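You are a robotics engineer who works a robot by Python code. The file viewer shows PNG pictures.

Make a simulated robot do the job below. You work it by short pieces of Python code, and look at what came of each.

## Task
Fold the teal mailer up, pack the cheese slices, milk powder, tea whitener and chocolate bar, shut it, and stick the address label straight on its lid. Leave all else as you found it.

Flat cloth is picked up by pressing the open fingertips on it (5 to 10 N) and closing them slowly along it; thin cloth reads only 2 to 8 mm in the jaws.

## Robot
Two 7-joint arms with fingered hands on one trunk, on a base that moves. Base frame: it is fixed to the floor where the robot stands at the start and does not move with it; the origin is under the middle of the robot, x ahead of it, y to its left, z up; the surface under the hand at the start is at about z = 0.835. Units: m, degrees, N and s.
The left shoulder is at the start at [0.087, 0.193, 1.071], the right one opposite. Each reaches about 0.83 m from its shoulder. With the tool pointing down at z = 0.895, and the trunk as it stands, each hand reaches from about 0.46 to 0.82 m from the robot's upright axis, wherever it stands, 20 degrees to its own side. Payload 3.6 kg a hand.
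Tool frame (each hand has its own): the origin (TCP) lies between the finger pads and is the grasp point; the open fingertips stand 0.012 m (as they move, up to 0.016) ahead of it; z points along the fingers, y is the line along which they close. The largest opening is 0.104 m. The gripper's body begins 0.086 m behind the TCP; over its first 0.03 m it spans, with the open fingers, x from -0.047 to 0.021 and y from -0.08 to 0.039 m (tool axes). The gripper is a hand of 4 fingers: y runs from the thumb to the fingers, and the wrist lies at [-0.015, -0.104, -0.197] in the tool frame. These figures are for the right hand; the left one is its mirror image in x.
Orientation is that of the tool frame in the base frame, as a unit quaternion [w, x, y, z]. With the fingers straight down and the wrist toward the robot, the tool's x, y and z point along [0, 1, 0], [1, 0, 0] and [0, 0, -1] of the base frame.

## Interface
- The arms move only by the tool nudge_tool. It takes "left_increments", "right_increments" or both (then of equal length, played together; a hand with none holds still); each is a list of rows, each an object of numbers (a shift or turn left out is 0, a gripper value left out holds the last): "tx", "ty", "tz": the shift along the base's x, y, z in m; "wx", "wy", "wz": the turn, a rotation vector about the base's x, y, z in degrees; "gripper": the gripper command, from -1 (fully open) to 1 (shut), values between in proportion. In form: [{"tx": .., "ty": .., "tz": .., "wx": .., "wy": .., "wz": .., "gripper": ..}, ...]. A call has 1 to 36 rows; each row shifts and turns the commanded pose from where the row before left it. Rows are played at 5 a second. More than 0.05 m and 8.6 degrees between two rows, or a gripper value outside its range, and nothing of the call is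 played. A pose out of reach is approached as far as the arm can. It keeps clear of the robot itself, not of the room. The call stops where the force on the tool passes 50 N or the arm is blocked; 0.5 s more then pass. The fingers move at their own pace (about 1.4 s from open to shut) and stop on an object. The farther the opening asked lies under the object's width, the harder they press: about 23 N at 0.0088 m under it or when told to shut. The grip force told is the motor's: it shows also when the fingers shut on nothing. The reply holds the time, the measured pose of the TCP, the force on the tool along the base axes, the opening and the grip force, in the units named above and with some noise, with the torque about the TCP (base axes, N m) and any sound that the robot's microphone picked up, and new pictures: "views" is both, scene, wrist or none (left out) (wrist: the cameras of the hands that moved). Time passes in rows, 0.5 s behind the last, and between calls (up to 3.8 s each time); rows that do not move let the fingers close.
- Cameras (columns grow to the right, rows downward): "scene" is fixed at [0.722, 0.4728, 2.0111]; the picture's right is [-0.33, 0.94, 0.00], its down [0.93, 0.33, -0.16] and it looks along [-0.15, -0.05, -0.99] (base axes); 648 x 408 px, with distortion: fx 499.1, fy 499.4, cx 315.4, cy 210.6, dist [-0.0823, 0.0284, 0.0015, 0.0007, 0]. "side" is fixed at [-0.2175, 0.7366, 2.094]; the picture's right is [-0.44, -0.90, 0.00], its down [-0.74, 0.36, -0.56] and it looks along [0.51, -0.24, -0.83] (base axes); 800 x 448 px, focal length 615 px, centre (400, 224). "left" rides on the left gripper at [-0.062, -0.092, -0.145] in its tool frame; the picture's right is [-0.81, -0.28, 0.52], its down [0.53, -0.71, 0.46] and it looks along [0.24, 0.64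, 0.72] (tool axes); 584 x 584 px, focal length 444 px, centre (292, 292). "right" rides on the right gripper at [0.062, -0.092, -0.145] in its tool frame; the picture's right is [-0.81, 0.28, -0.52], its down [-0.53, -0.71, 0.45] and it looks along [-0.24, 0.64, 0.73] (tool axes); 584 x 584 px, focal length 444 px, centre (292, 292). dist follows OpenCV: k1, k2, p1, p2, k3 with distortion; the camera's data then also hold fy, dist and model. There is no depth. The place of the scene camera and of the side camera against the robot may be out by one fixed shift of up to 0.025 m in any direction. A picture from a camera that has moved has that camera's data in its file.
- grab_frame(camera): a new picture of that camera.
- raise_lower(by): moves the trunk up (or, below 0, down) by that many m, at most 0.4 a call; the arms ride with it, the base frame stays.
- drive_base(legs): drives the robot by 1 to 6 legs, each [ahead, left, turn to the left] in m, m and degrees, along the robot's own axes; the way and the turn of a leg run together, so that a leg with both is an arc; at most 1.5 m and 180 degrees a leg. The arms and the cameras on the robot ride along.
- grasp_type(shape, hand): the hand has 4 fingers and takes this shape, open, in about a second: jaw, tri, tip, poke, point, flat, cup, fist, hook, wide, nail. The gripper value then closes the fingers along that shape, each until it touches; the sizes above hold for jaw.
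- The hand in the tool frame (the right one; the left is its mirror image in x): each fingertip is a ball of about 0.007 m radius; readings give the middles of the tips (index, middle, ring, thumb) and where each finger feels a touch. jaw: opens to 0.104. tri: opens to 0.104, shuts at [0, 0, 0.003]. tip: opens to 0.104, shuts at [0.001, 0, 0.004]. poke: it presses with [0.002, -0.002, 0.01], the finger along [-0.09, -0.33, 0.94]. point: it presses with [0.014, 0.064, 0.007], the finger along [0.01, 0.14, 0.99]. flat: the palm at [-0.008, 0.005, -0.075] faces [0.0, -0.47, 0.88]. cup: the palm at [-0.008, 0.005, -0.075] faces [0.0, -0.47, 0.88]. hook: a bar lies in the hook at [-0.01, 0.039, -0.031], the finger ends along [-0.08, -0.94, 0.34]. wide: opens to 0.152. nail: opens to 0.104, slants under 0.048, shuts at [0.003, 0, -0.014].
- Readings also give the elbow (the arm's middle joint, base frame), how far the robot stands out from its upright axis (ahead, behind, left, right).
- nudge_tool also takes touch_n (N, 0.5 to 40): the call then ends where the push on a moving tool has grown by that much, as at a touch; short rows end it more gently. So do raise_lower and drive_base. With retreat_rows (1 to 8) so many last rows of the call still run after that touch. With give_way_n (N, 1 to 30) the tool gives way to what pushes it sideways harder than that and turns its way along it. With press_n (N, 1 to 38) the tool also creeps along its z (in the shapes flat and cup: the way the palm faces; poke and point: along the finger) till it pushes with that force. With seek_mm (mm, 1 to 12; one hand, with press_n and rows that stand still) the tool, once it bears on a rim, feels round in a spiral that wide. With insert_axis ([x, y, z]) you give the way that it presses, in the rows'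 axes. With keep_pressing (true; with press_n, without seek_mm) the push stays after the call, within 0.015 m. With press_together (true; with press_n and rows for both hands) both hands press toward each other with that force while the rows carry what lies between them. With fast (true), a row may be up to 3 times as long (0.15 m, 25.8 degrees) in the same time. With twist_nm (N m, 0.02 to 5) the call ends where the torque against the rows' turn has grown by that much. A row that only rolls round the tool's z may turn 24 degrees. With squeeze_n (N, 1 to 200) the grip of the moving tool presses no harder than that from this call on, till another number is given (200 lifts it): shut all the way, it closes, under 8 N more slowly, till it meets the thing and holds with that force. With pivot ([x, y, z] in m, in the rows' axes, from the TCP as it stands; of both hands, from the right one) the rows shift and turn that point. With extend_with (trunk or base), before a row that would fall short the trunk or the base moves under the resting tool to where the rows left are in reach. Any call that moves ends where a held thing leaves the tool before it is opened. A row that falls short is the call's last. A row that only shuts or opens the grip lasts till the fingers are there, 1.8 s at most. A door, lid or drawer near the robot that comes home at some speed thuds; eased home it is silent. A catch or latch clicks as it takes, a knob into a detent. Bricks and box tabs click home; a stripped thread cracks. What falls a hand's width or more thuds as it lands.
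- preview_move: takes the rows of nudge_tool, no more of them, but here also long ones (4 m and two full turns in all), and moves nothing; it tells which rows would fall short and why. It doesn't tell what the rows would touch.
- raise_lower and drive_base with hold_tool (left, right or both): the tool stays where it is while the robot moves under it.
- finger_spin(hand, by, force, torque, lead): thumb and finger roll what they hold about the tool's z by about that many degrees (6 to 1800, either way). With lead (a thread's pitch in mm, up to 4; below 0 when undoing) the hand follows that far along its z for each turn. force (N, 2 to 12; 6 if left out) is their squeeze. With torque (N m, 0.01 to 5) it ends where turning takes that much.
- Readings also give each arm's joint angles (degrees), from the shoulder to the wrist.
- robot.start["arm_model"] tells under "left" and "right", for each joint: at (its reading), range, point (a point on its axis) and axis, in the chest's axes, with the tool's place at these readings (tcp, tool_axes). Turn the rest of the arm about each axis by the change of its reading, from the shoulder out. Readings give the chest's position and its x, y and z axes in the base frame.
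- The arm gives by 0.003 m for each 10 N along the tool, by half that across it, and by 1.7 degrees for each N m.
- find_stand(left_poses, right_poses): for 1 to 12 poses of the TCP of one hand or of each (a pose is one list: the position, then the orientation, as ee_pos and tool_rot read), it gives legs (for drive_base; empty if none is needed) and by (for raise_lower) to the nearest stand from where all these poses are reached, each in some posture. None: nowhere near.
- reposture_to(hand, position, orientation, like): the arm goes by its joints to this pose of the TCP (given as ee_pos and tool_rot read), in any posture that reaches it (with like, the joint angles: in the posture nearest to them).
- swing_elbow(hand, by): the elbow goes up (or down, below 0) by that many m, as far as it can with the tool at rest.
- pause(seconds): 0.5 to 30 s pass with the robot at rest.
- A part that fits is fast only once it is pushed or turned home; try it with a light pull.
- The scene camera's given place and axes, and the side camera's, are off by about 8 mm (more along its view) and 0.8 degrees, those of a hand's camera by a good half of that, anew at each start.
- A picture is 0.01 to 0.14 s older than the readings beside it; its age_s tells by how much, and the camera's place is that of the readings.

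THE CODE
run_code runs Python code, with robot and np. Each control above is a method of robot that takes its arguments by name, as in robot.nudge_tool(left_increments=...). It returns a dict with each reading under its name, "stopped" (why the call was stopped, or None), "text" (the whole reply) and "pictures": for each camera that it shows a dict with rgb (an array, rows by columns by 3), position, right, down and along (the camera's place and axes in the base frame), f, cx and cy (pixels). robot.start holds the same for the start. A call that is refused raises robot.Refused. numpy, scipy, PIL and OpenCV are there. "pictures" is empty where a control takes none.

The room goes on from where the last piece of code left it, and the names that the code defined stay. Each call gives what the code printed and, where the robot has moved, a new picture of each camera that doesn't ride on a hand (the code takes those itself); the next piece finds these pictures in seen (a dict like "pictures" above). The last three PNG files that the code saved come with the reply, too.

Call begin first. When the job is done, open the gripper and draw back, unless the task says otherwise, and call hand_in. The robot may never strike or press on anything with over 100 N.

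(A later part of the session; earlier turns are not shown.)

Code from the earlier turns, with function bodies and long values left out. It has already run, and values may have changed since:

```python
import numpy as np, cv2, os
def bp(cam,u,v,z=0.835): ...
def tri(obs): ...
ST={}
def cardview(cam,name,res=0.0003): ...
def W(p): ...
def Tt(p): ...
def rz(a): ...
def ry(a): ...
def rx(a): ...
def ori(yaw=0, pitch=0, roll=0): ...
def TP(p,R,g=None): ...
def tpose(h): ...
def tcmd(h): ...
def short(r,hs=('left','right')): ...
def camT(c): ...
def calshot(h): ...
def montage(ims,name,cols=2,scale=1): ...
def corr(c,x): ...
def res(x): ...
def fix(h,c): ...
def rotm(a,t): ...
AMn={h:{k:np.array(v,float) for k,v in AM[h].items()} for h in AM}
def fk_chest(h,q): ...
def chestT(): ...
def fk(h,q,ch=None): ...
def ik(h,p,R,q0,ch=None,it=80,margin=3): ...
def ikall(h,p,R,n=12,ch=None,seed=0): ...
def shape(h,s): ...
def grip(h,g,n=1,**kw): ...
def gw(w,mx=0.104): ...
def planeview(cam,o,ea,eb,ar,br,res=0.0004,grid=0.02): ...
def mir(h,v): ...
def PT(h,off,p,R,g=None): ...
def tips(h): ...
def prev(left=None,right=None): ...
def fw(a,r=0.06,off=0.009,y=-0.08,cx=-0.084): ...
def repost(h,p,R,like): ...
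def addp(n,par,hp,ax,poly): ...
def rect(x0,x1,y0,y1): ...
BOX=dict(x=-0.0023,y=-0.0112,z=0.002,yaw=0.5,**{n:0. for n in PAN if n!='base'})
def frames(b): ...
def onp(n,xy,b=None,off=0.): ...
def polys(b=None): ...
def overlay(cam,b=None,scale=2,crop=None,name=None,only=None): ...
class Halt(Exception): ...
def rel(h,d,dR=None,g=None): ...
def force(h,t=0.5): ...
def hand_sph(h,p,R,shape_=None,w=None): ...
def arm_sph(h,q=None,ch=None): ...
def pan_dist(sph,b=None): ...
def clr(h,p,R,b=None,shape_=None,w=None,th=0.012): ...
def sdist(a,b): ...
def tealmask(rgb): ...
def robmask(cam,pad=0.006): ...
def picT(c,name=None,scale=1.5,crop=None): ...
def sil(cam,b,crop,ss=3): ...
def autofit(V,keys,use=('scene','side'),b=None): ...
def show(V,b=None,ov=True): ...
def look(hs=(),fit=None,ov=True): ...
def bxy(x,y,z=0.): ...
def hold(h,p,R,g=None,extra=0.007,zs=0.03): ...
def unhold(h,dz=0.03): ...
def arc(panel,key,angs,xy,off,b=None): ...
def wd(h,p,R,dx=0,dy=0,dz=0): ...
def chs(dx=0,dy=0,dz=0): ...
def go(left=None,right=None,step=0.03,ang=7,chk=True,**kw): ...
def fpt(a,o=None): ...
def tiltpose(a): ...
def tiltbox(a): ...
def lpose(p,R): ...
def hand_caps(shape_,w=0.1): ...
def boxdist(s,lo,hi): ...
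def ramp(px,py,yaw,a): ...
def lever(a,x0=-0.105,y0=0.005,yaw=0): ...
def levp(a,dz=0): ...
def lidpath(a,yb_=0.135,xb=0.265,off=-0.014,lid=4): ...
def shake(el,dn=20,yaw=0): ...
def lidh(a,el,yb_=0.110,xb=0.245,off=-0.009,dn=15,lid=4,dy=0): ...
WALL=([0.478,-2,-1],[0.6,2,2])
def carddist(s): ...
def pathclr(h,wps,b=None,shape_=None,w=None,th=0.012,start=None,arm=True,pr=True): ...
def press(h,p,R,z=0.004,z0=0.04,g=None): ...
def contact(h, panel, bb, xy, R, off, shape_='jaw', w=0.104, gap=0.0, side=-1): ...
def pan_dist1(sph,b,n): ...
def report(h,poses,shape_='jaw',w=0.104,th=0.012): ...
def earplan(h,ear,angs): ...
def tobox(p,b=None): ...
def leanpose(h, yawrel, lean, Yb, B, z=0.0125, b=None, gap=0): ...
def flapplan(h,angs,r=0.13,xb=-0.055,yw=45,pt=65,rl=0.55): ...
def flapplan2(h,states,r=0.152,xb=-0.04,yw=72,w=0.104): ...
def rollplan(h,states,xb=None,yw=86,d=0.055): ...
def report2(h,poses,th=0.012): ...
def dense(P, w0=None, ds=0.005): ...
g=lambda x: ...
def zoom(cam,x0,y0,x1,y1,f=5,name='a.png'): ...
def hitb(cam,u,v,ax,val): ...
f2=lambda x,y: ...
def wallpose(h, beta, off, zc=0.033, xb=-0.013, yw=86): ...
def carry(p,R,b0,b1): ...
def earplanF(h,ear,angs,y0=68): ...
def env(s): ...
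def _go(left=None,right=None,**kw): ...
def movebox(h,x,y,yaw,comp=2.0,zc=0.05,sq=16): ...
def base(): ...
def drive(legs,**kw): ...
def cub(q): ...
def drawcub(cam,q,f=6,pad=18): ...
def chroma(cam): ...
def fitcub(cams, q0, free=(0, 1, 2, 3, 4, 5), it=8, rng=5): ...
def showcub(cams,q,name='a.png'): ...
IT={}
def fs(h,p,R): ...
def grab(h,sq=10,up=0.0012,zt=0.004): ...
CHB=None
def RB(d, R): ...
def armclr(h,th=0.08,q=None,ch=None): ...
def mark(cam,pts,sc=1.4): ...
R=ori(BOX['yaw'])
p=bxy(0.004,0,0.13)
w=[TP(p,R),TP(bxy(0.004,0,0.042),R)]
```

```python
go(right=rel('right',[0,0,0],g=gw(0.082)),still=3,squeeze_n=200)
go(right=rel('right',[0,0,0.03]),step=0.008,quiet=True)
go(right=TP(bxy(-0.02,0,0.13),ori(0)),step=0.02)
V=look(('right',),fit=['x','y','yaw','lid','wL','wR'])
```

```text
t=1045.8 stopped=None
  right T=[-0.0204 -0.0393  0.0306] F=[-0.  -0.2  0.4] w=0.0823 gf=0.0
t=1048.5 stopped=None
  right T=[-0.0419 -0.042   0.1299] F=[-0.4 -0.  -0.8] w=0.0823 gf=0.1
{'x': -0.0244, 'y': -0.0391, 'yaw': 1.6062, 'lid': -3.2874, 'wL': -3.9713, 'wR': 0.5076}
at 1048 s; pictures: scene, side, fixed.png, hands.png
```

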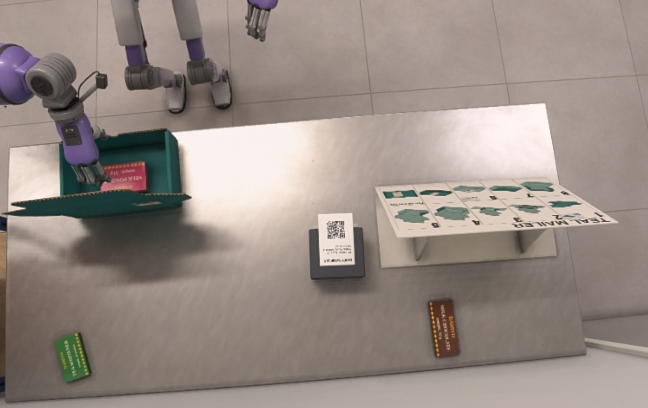

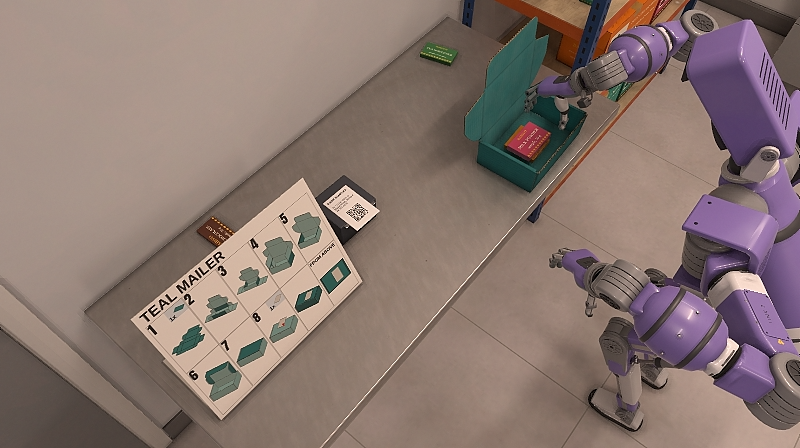

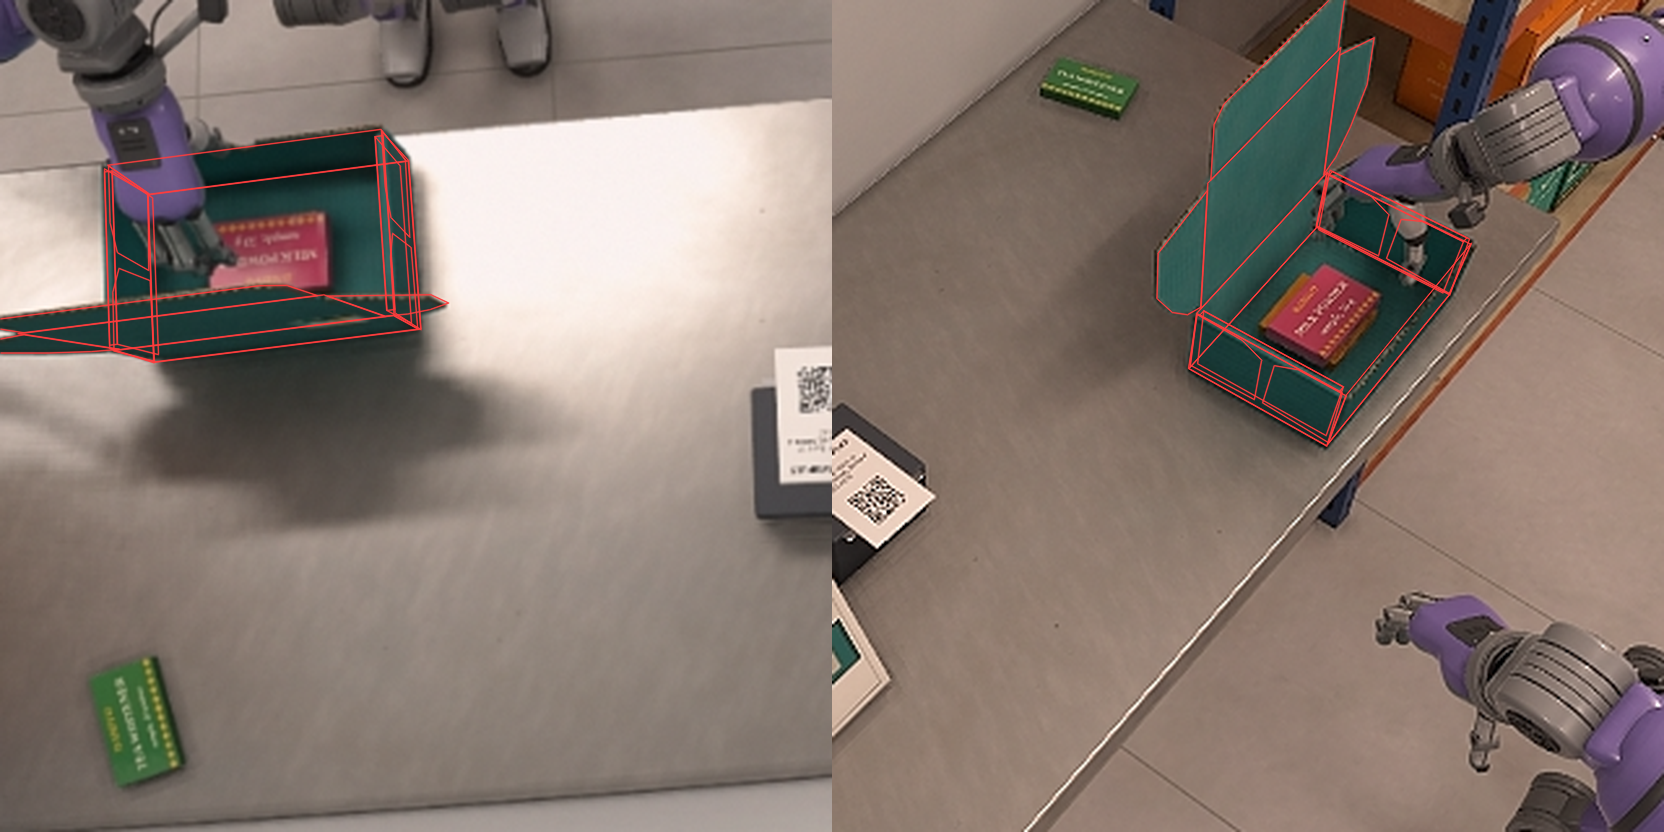

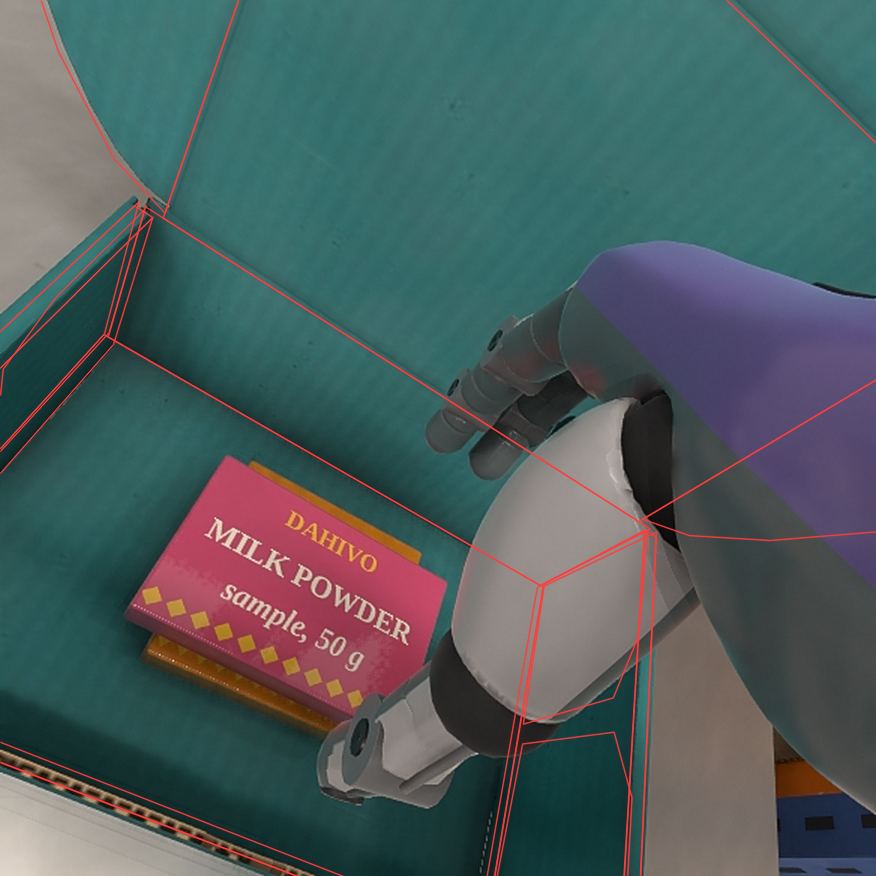

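```python
print(IT)
b0,hd=base();c0,C0=chestT();print(b0,hd,c0.round(3),C0.round(3), ST.get('trunk travel'))
print(AMn['right']['range'])
q0=ST['right_joint angles'];print(q0)
pt=np.array([0.386,-0.186,0.013]);Rt=ori(14.7)
def elbow_family(h,p,R,ch,q0,n=40,seed=0):
    rng=np.random.default_rng(seed);out=[]
    for i in range(n):
        q,e=ik(h,p,R,np.array(q0)+rng.normal(0,25,7)*(i>0),ch,it=40)
        if e<5e-4: out.append(q)
    return out
for ax in [(-0.33,0.13),(-0.33,0.08),(-0.33,0.02),(-0.33,-0.03),(-0.36,0.05)]:
    ch=chs(ax[0]-b0[0],ax[1]-b0[1],0)
    q,e=ik('right',pt,Rt,q0,ch)
    s=arm_sph('right',q,ch)
    res=[]
    for by in(0.08,0.12,0.16,0.2):
        d={k:v[0] for k,v in pan_dist(s,dict(BOX,y=by)).items()};res.append(round(min(d.values())*1000))
    print(ax,round(e,4),q.round(0),fk('right',q,ch)[2][3].round(3),res,{k:round(v*1000) for k,v in env(s).items()},wd('right',pt,Rt,ax[0]-b0[0],ax[1]-b0[1])[0])
```

```text
{'cheese': array([-5.11260985e-02,  4.01936699e-01,  2.34551160e+01,  8.97188263e-02,
        8.86443926e-02,  1.16510326e-02]), 'tea': array([ 3.85699639e-01, -1.86169874e-01,  1.46628102e+01,  1.00336566e-01,
        5.68485118e-02,  1.04747956e-02]), 'milk': array([ 0.381,  0.509, -6.9  ,  0.07 ,  0.11 ,  0.015]), 'choc': array([0.39431258, 0.6779119 , 1.17711894, 0.12325703, 0.05111181,
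       0.01      ])}
[-0.60709782 -0.02938226] 0.0 [-0.538 -0.031  0.246] [[ 0.826  0.001  0.563]
 [-0.001  1.    -0.001]
 [-0.563  0.     0.826]] None
[[ -66.  170.]
 [ -23.  147.]
 [-147.  147.]
 [   2.  144.]
 [-164.  164.]
 [-115.  115.]
 [-172.  172.]]
[135.4, 25.3, -86.8, 102.9, 65.4, -87.2, 77.6]
(-0.33, 0.13) 0.0 [110.  42. -65.  56.  76. -60.  -5.] [ 0.002 -0.252  0.187] [87, 124, 158, 185] {'post': 47, 'shelf': 91, 'wall': 139, 'disp': 537, 'card': 665} 0.558
(-0.33, 0.08) 0.0 [110.  40. -67.  61.  71. -60.   5.] [ 0.008 -0.293  0.184] [107, 144, 181, 220] {'post': 7, 'shelf': 63, 'wall': 139, 'disp': 576, 'card': 708} 0.546
(-0.33, 0.02) 0.0 [111.  35. -69.  65.  66. -61.  14.] [ 0.021 -0.333  0.182] [128, 164, 202, 239] {'post': -35, 'shelf': 45, 'wall': 139, 'disp': 576, 'card': 731} 0.537
(-0.33, -0.03) 0.0 [111.  30. -70.  66.  62. -62.  21.] [ 0.033 -0.359  0.181] [142, 178, 213, 249] {'post': -55, 'shelf': 41, 'wall': 139, 'disp': 576, 'card': 731} 0.534
(-0.36, 0.05) 0.0 [112.  30. -66.  49.  70. -59.   1.] [ 0.005 -0.279  0.188] [100, 136, 174, 212] {'post': 21, 'shelf': 75, 'wall': 139, 'disp': 575, 'card': 727} 0.57
at 1048 s; pictures: none, as the robot has not moved
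```

```python
cs=V['side']
def shifted(cam,ax):
    c=dict(cam);c['position']=cam['position']-np.r_[ax,0];return c
for a,b in [((435.4,131.5),(587,212)),((462,90),(623,182)),((399,143),(551,243))]:
    print(tri([(shifted(cs,(-0.3175,0.4286)),*a),(shifted(cs,(-0.609,0.428)),*b)]))
p,R=wallpose('left',0,0.005,zc=0.05,yw=90,xb=-0.005)
print(p, ST['left_joint angles'])
wl=[TP([-0.22,0.33,0.14],ori(-45)),TP([-0.08,0.2,0.14],ori(-80)),TP(p+[0,0,0.065],R)]
prev(left=wl+[TP(p,R),TP(p+[0,0.13,0],R)])
pathclr('left',wl,th=0.04)
wr=[TP([-0.12,-0.1,0.14],ori(5)),TP([-0.2,-0.25,0.14],ori(15))]
prev(right=wr);pathclr('right',wr,th=0.04)
```

```text
(array([0.27761869, 0.00064266, 0.47331384]), [array([ 1.5, -2.9]), array([-1.9,  3.1])])
(array([ 0.25105905, -0.02216429,  0.55979575]), [array([-0.8,  1.4]), array([ 1. , -1.5])])
(array([0.28615517, 0.09844071, 0.50949931]), [array([-1.5,  2.3]), array([ 1.7, -2.5])])
[-0.03288451  0.08616985  0.052     ] [108.7, 135.4, -61.3, 134.5, 131.7, -63.9, -36.6]
every row is in reach
left [{}, {}, {'eFL': 35, 'sL': 31, 'tL': 30, 'iL': 30}]
every row is in reach
right [{'F': 38}, {}]
at 1048 s; pictures: scene, side
```

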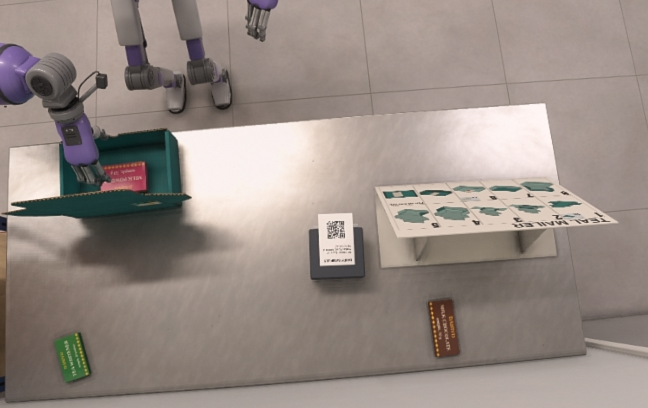

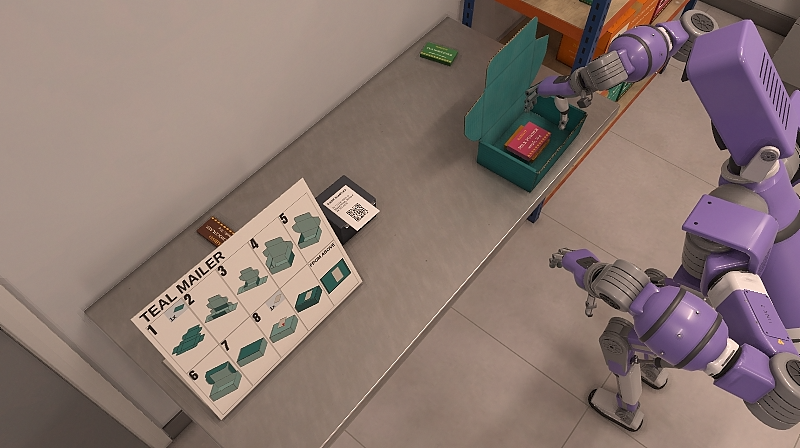

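```python
go(right=wr,step=0.03,quiet=True)
go(left=wl[:2],step=0.03,quiet=True)
BOX.update(yaw=2.0)
movebox('left',-0.032,0.09,0)
go(left=TP([-0.12,0.3,0.14],ori(-70)),step=0.03,quiet=True)
V=look(('left',),fit=['x','y','yaw','lid','wL','wR'])
```

```text
left [{}, {'tL': 18, 'iL': 17}]
t=1059.6 stopped=None
  left T=[-0.034   0.0838  0.0511] F=[-0.1 -0.2  0.2] w=0.0013 gf=15.7
  # left_touch: [[-0.0004, 0.0, 0.0039], [0.0101, 0.0006, 0.0028], [0.0279, 0.0003, 0.002], [0.001, -0.0096, 0.0028]]
t=1063.8 stopped=None
  left T=[-0.0334  0.2149  0.0514] F=[-0.  -0.7  0.2] w=0.0002 gf=15.6
  # left_touch: [[-0.0052, 0.0019, 0.005], [0.01, 0.0006, 0.004], [0.0266, -0.0021, 0.0013], [-0.0005, -0.0089, 0.0038]]
{'x': -0.0139, 'y': 0.0916, 'yaw': 6.1062, 'lid': -2.708, 'wL': -6.9731, 'wR': 1.7165}
at 1069 s; pictures: scene, side, fixed.png, hands.png
```

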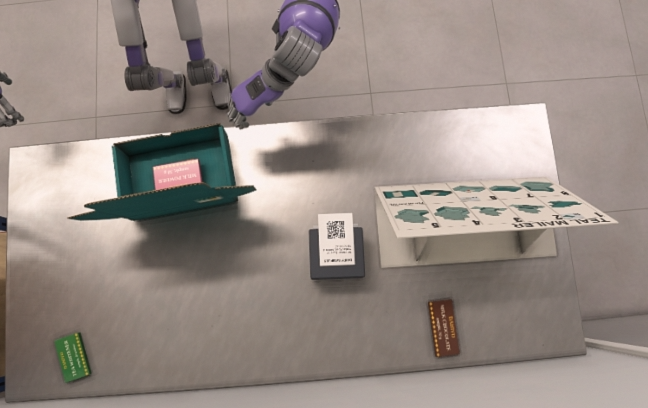

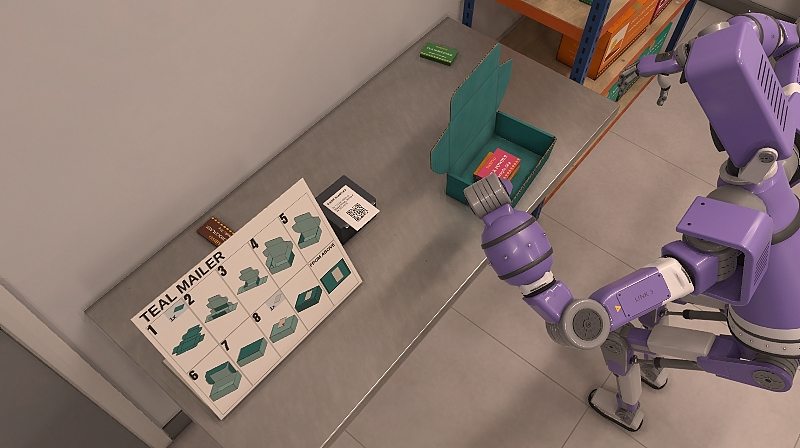

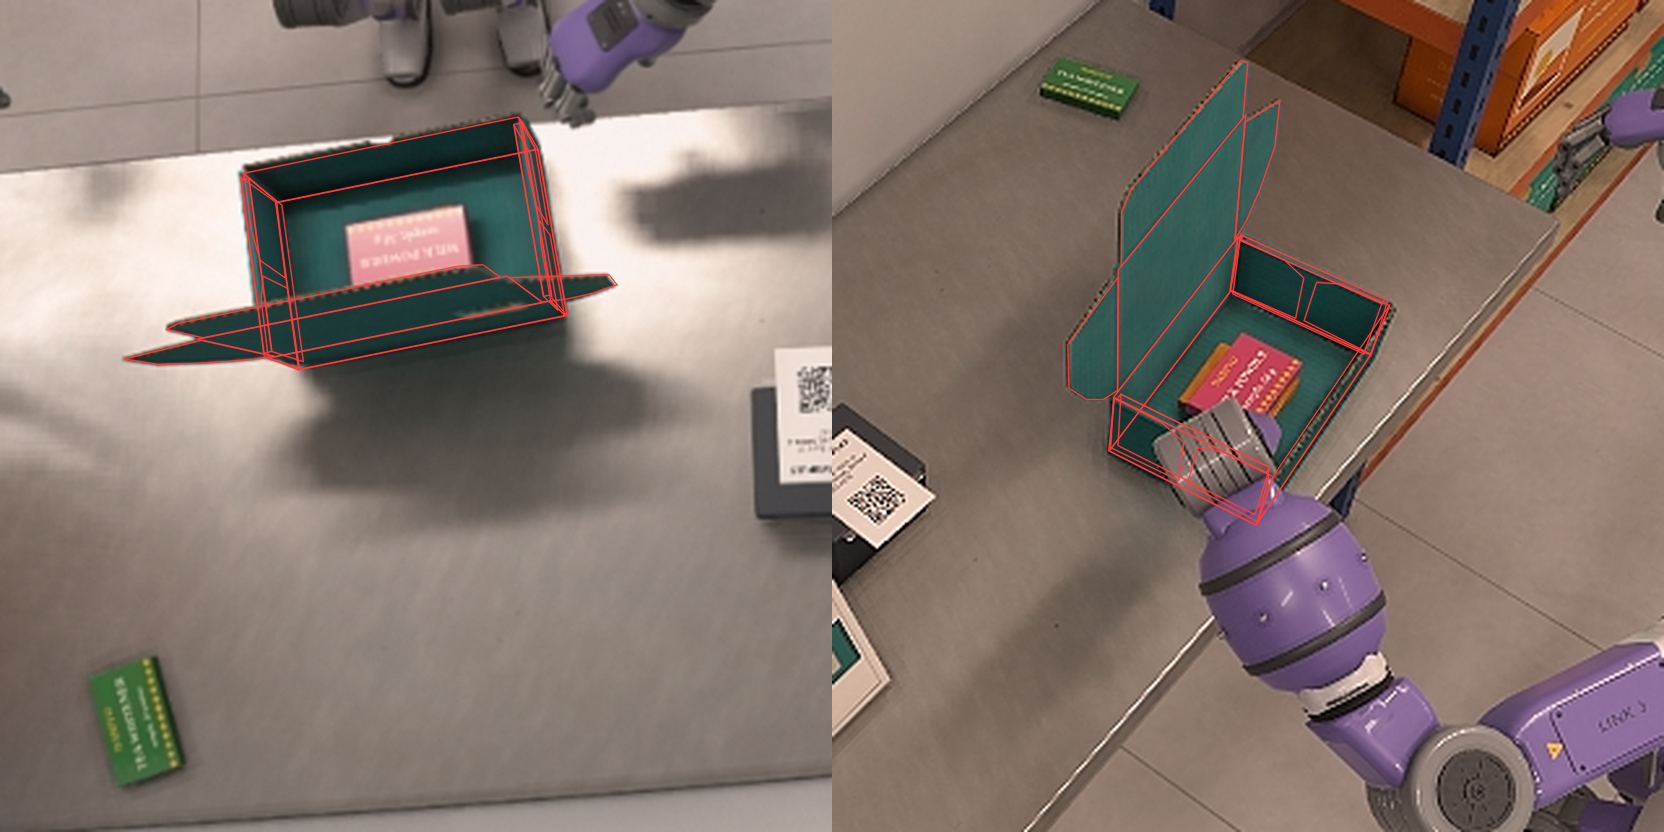

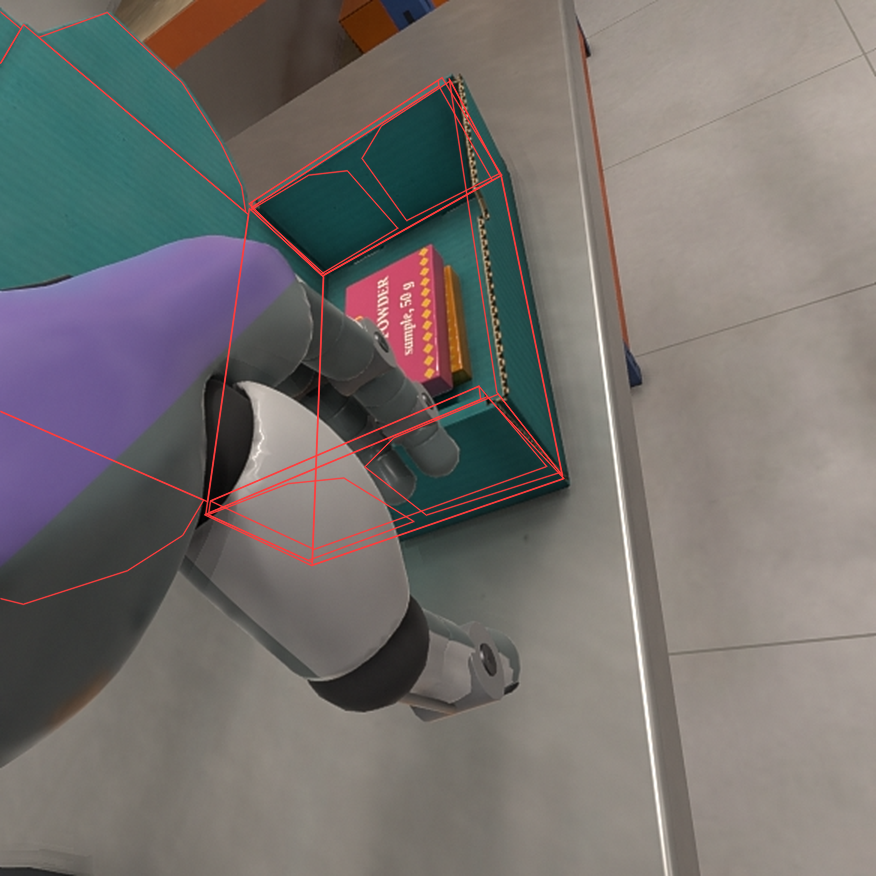

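```python
go(left=TP(*RB([0.29,0.36,0.14],ori(-35))),step=0.03,quiet=True)
b,hd=base()
r=drive([[0,0.125-b[1],0]])
print(tpose('right')[0],ST['right_joint angles'])
w=[TP([-0.12,-0.16,0.13],ori(14.7)),TP([0.09,-0.186,0.09],ori(14.7))]
pathclr('right',w,th=0.06);prev(right=w)
go(right=w,step=0.03)
print(armclr('right',0.15),ST['right_joint angles'],Tt(ST['right_elbow']).round(3))
for dx in(0.05,0.1,0.15,0.2,0.25,0.28,0.3):
    print(dx,armclr('right',0.12,q=ST['right_joint angles'],ch=chs(dx)),armclr('left',0.12,q=ST['left_joint angles'],ch=chs(dx)))
```

```text
stopped None base (array([-0.6052512 ,  0.12080908]), -0.1999999999999993) ['stands out: [0.485, 0.285, 0.532, 0.562]']
[-0.19872722 -0.09821636  0.1381    ] [136.0, 80.5, -76.3, 140.9, 83.9, -78.5, 47.5]
right [{}, {}]
every row is in reach
t=1076.0 stopped=None
  right T=[ 0.0896 -0.1861  0.0906] F=[-0.6  0.4 -0.5] w=0.0823 gf=0.0
{'wR': 139, 'post': 78, 'h_B': 143, 'h_lid': 143, 'h_eBR': 143, 'h_sR': 142, 'h_tR': 142, 'h_iR': 149, 'h_wR': 73, 'h_post': 92, 'h_shelf': 145} [124.3, 46.9, -79.6, 63.7, 84.4, -62.4, 1.8] [-0.291 -0.281  0.245]
0.05 {'wR': 118, 'post': 61} {}
0.1 {'wR': 109, 'post': 49} {}
0.15 {'wR': 105, 'post': 39} {}
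0.2 {'wR': 106, 'post': 36} {}
0.25 {'wR': 112, 'post': 33} {}
0.28 {'wR': 116, 'post': 24} {}
0.3 {'post': 18} {}
at 1076 s; pictures: scene, side
```

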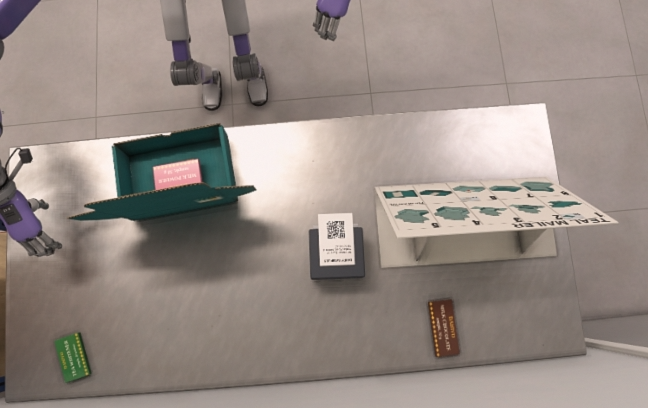

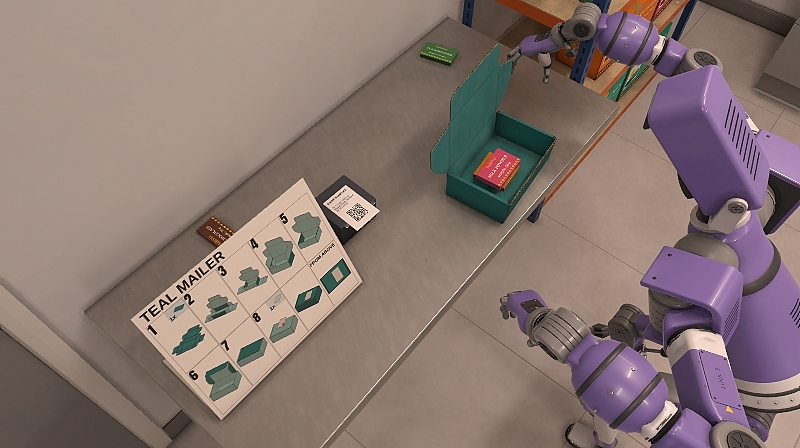

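```python
r=drive([[0,0.035,0]])
r=drive([[0.15,0,0]],touch_n=5)
print(armclr('right',0.12),tpose('right')[0])
b,hd=base()
r=drive([[-0.325-b[0],0,0]],touch_n=5)
print(armclr('right',0.12),armclr('left',0.12),tpose('right')[0],Tt(ST['right_elbow']).round(3))
V=look(('right',),ov=False)
```

```text
stopped None base (array([-0.60441573,  0.15572759]), 0.0) ['stands out: [0.775, 0.284, 0.533, 0.466]']
stopped None base (array([-0.46067187,  0.1589839 ]), 0.1999999999999993) ['stands out: [0.775, 0.284, 0.533, 0.467]']
{'wR': 75, 'post': 72, 'h_lid': 84, 'h_tuck': 89, 'h_wR': 32} [ 0.24052748 -0.15121938  0.0905    ]
stopped None base (array([-0.32239347,  0.15596177]), -0.1999999999999993) ['stands out: [0.776, 0.283, 0.533, 0.467]']
{'wR': 86, 'post': 56, 'h_wall': 32} {'h_disp': 106, 'h_card': 97} [ 0.37777841 -0.15265901  0.0913    ] [-0.004 -0.245  0.242]
at 1084 s; pictures: scene, side, fixed.png, hands.png
```

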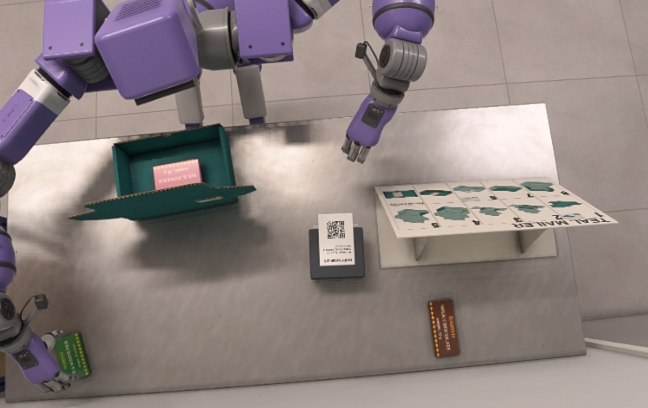

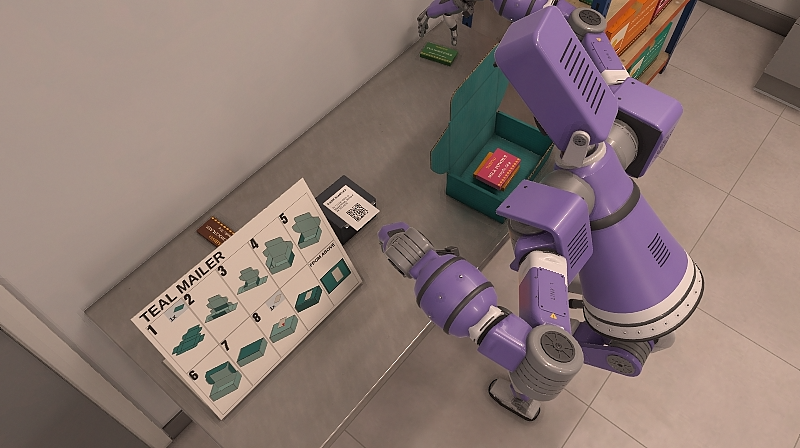

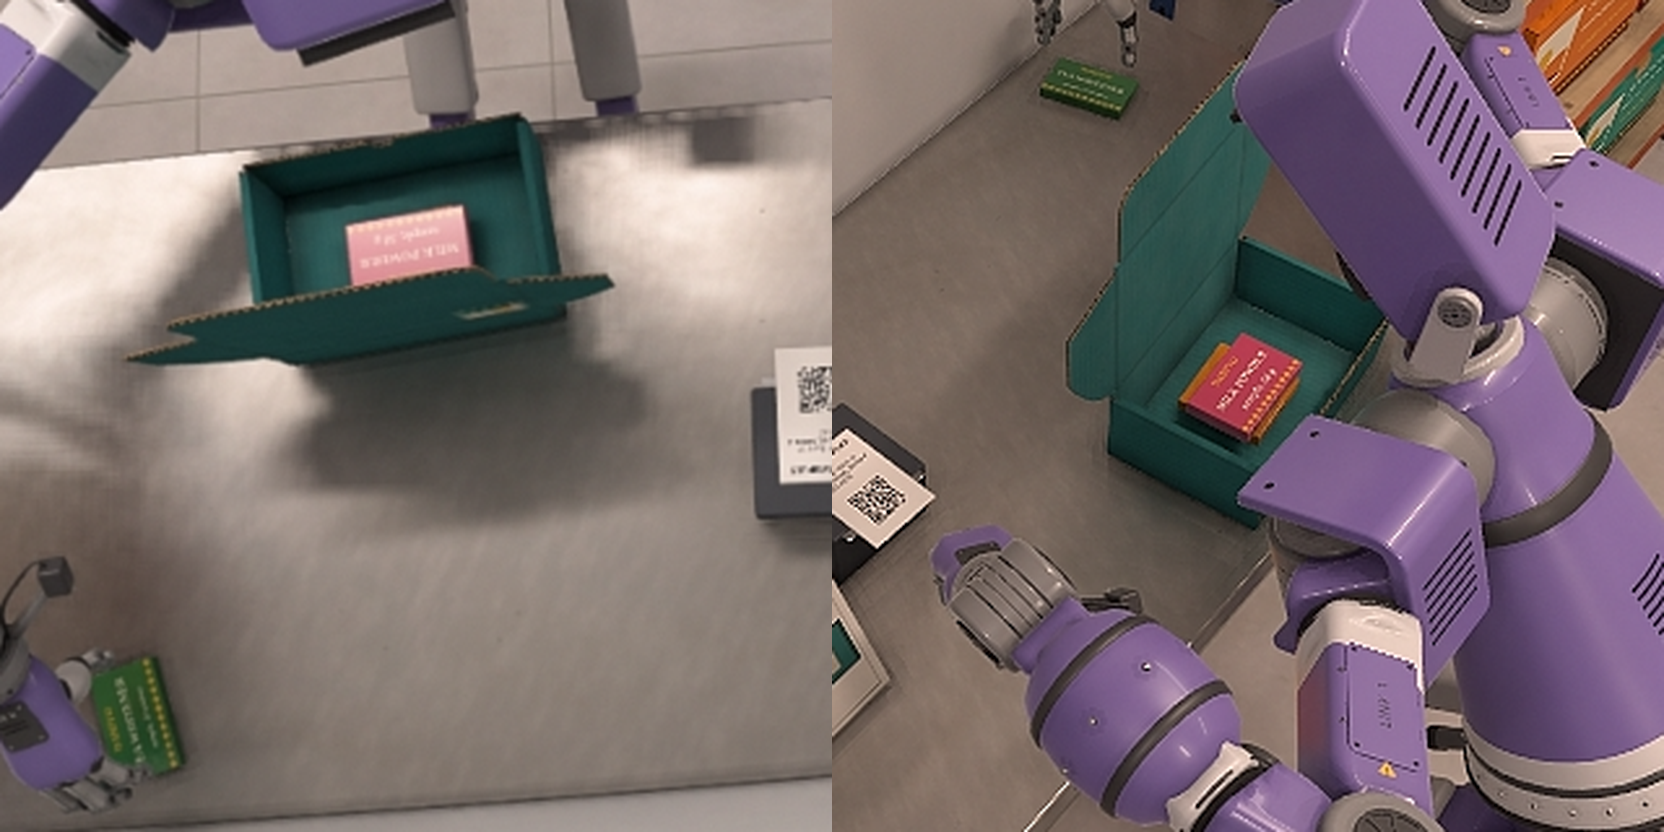

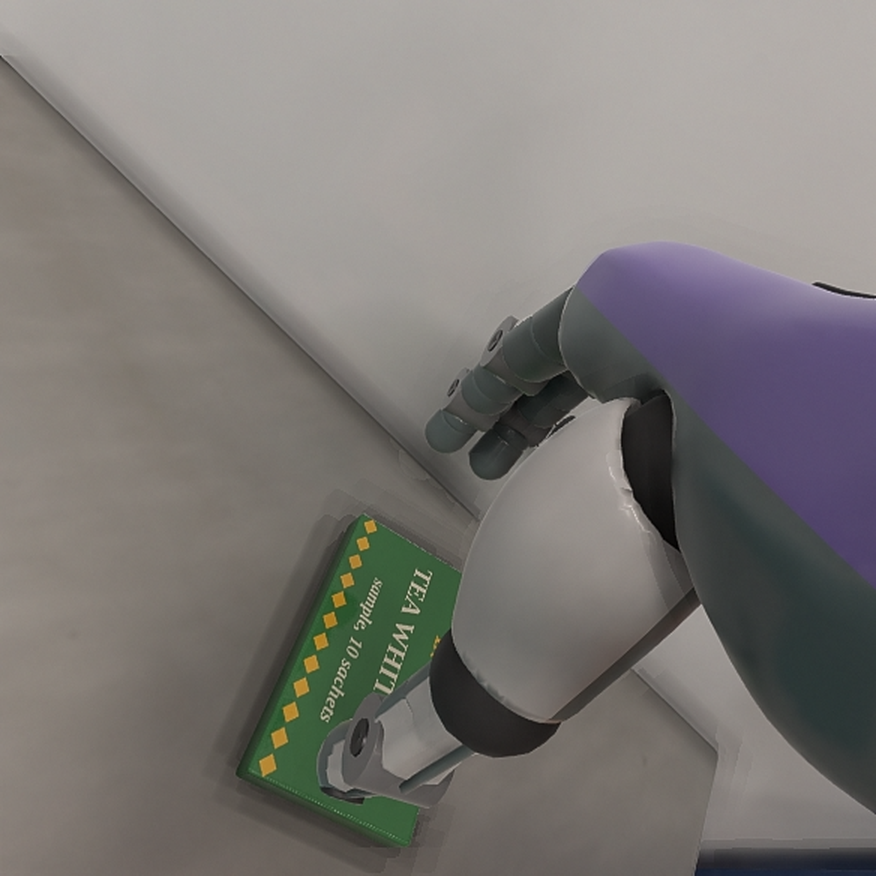

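```python
go(right=TP([0.345,-0.195,0.085],ori(14.7)),step=0.015,quiet=True)
print(armclr('right',0.1))
r=shape('right','wide');print(ST['right_grip_width'],np.round(ST['right_fingertips'],4))
go(right=rel('right',[0,0,0],g=gw(0.12,0.152)),still=3)
print(np.round(ST['right_fingertips'],4))
Vt=picT('right')
q=IT['tea'].copy()
zoom(Vt,100,300,420,584,4,'a.png')
```

```text
!! right off by [-0.003   0.0001 -0.0005], 0.1 deg
{'post': 34, 'h_wall': 68}
0.1486 [[ 0.0058  0.0818 -0.0141]
 [-0.0113  0.0788 -0.0099]
 [-0.0278  0.0813 -0.0132]
 [-0.0008 -0.0829 -0.014 ]]
t=1088.3 stopped=None
  right T=[ 0.3421 -0.1948  0.0846] F=[-0.1 -0.1 -0.2] w=0.1199 gf=0.0
[[ 0.0054  0.0671 -0.0021]
 [-0.0108  0.0671 -0.0005]
 [-0.0274  0.0682 -0.0038]
 [ 0.0004 -0.0664 -0.0032]]
at 1088 s; pictures: scene, side, a.png
```

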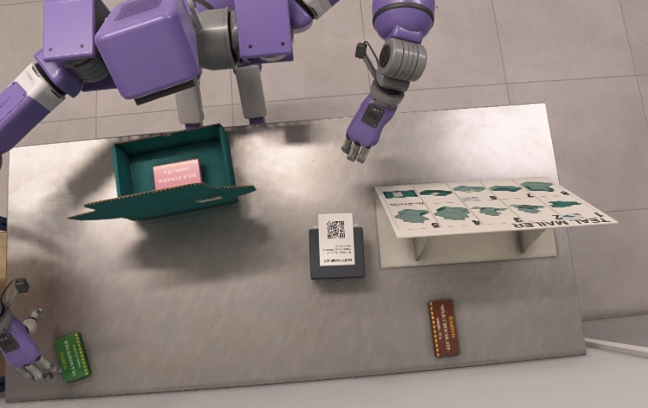

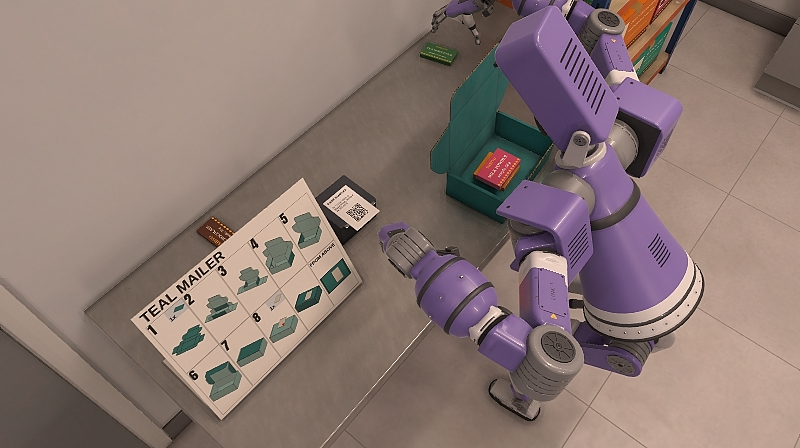

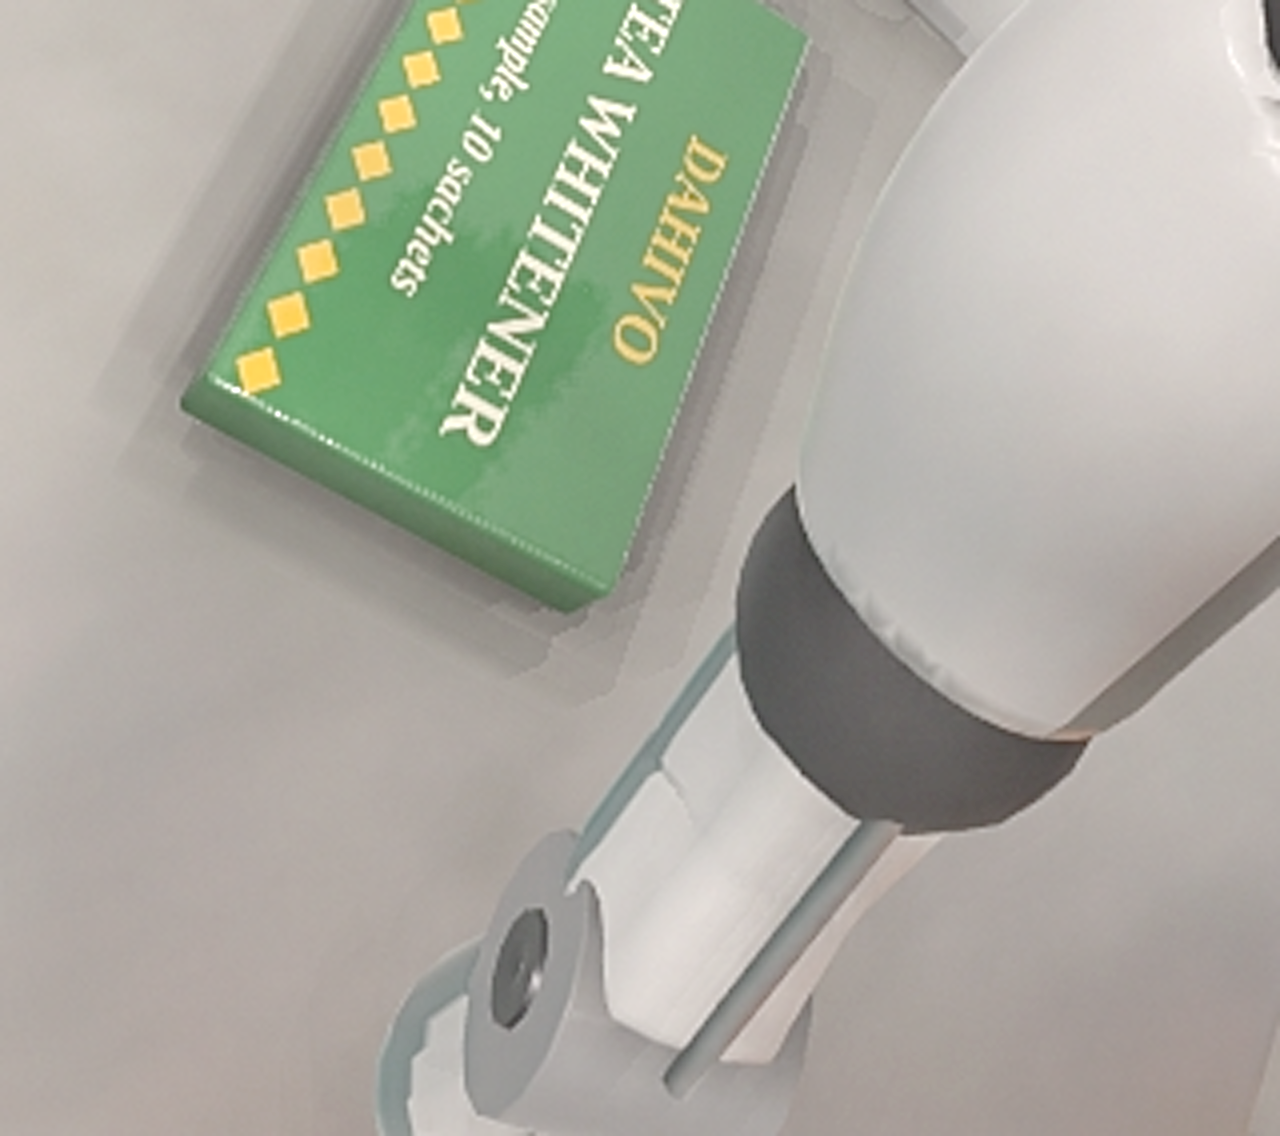

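```python
z=lambda u,v:(100+(u+0.5)/4-0.5,300+(v+0.5)/4-0.5)
for nm,uv,h in[('nl bot',(181,405),0.001),('nr bot',(572,612),0.001),('nl top',(208,370),0.013),('nr top',(611,590),0.013),('fr top',(810,36),0.013)]:
    print(nm,bp(Vt,*z(*uv),z=h).round(4))
q=fitcub([Vt],[0.386,-0.186,14.7,0.1,0.057,0.012],free=(0,1,2,3,4))
showcub([Vt],q)
R=ori(q[2]);p=np.array([q[0],q[1],0.03])+R.apply([0.004,0,0])
print(p,WALL,wd('right',p,R))
print((p+R.apply(np.array(ST['right_fingertips']))).round(4))
prev(right=[TP(p+[0,0,0.02],R),TP(p-[0,0,0.025],R)])
```

```text
nl bot [ 0.3286 -0.1639  0.001 ]
nr bot [ 0.3434 -0.2212  0.001 ]
nl top [ 0.3293 -0.1632  0.013 ]
nr top [ 0.3437 -0.2208  0.013 ]
fr top [ 0.4391 -0.1966  0.013 ]
[ 3.84100e-01 -1.82000e-01  1.43977e+01  9.95000e-02  5.52000e-02
  1.20000e-02] 38 med px 0.05
[ 0.38308811 -0.1781667   0.03      ] ([0.478, -2, -1], [0.6, 2, 2]) (0.554, array([ 0.29, -0.22,  0.23]))
[[ 0.4467 -0.1563  0.0321]
 [ 0.4508 -0.1719  0.0305]
 [ 0.456  -0.1877  0.0338]
 [ 0.3187 -0.1943  0.0332]]
every row is in reach
at 1088 s; pictures: scene, side, a.png
```

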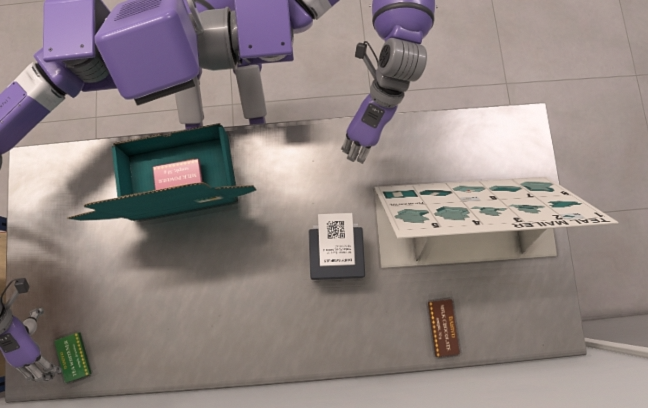

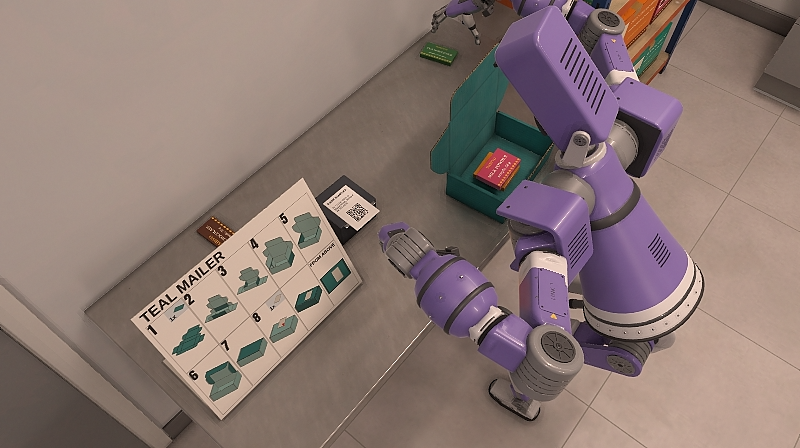

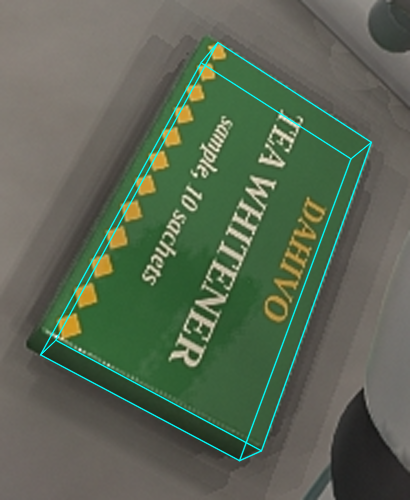

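```python
IT['tea']=np.array([0.3844,-0.180,14.5,0.0995,0.0595,0.0125])
R=ori(14.5);p=np.array([0.3844,-0.180,0.04])+R.apply([0.004,0,0])
go(right=TP(p-[0.02,0.005,0],R,gw(0.115,0.152)),step=0.012,still=2,quiet=True)
r=go(right=TP(p,R),step=0.005,touch_n=2.0,still=1)
print(tips('right').round(4),armclr('right',0.1))
go(right=TP(p-[0,0,0.016],R),step=0.005,touch_n=2.0,still=1)
print(tips('right').round(4))
Vt=picT('right');showcub([Vt],IT['tea']);zoom(Vt,60,160,460,584,2.5,'b.png')
```

```text
t=1091.3 stopped=None
  right T=[ 0.3804 -0.1761  0.0403] F=[-1.  -0.5  0.1] w=0.1145 gf=0.0
[[ 0.4402 -0.1548  0.0406]
 [ 0.4463 -0.1708  0.0389]
 [ 0.4503 -0.1849  0.0431]
 [ 0.3177 -0.1927  0.0417]] {'wR': 87, 'post': 56, 'h_wall': 44}
t=1092.5 stopped=None
  right T=[ 0.3816 -0.175   0.0234] F=[-0.6 -0.5  0.7] w=0.1145 gf=0.0
[[ 0.4414 -0.1537  0.0239]
 [ 0.4475 -0.1697  0.0222]
 [ 0.4515 -0.1838  0.0264]
 [ 0.3189 -0.1916  0.0246]]
at 1093 s; pictures: scene, side, a.png, b.png
```

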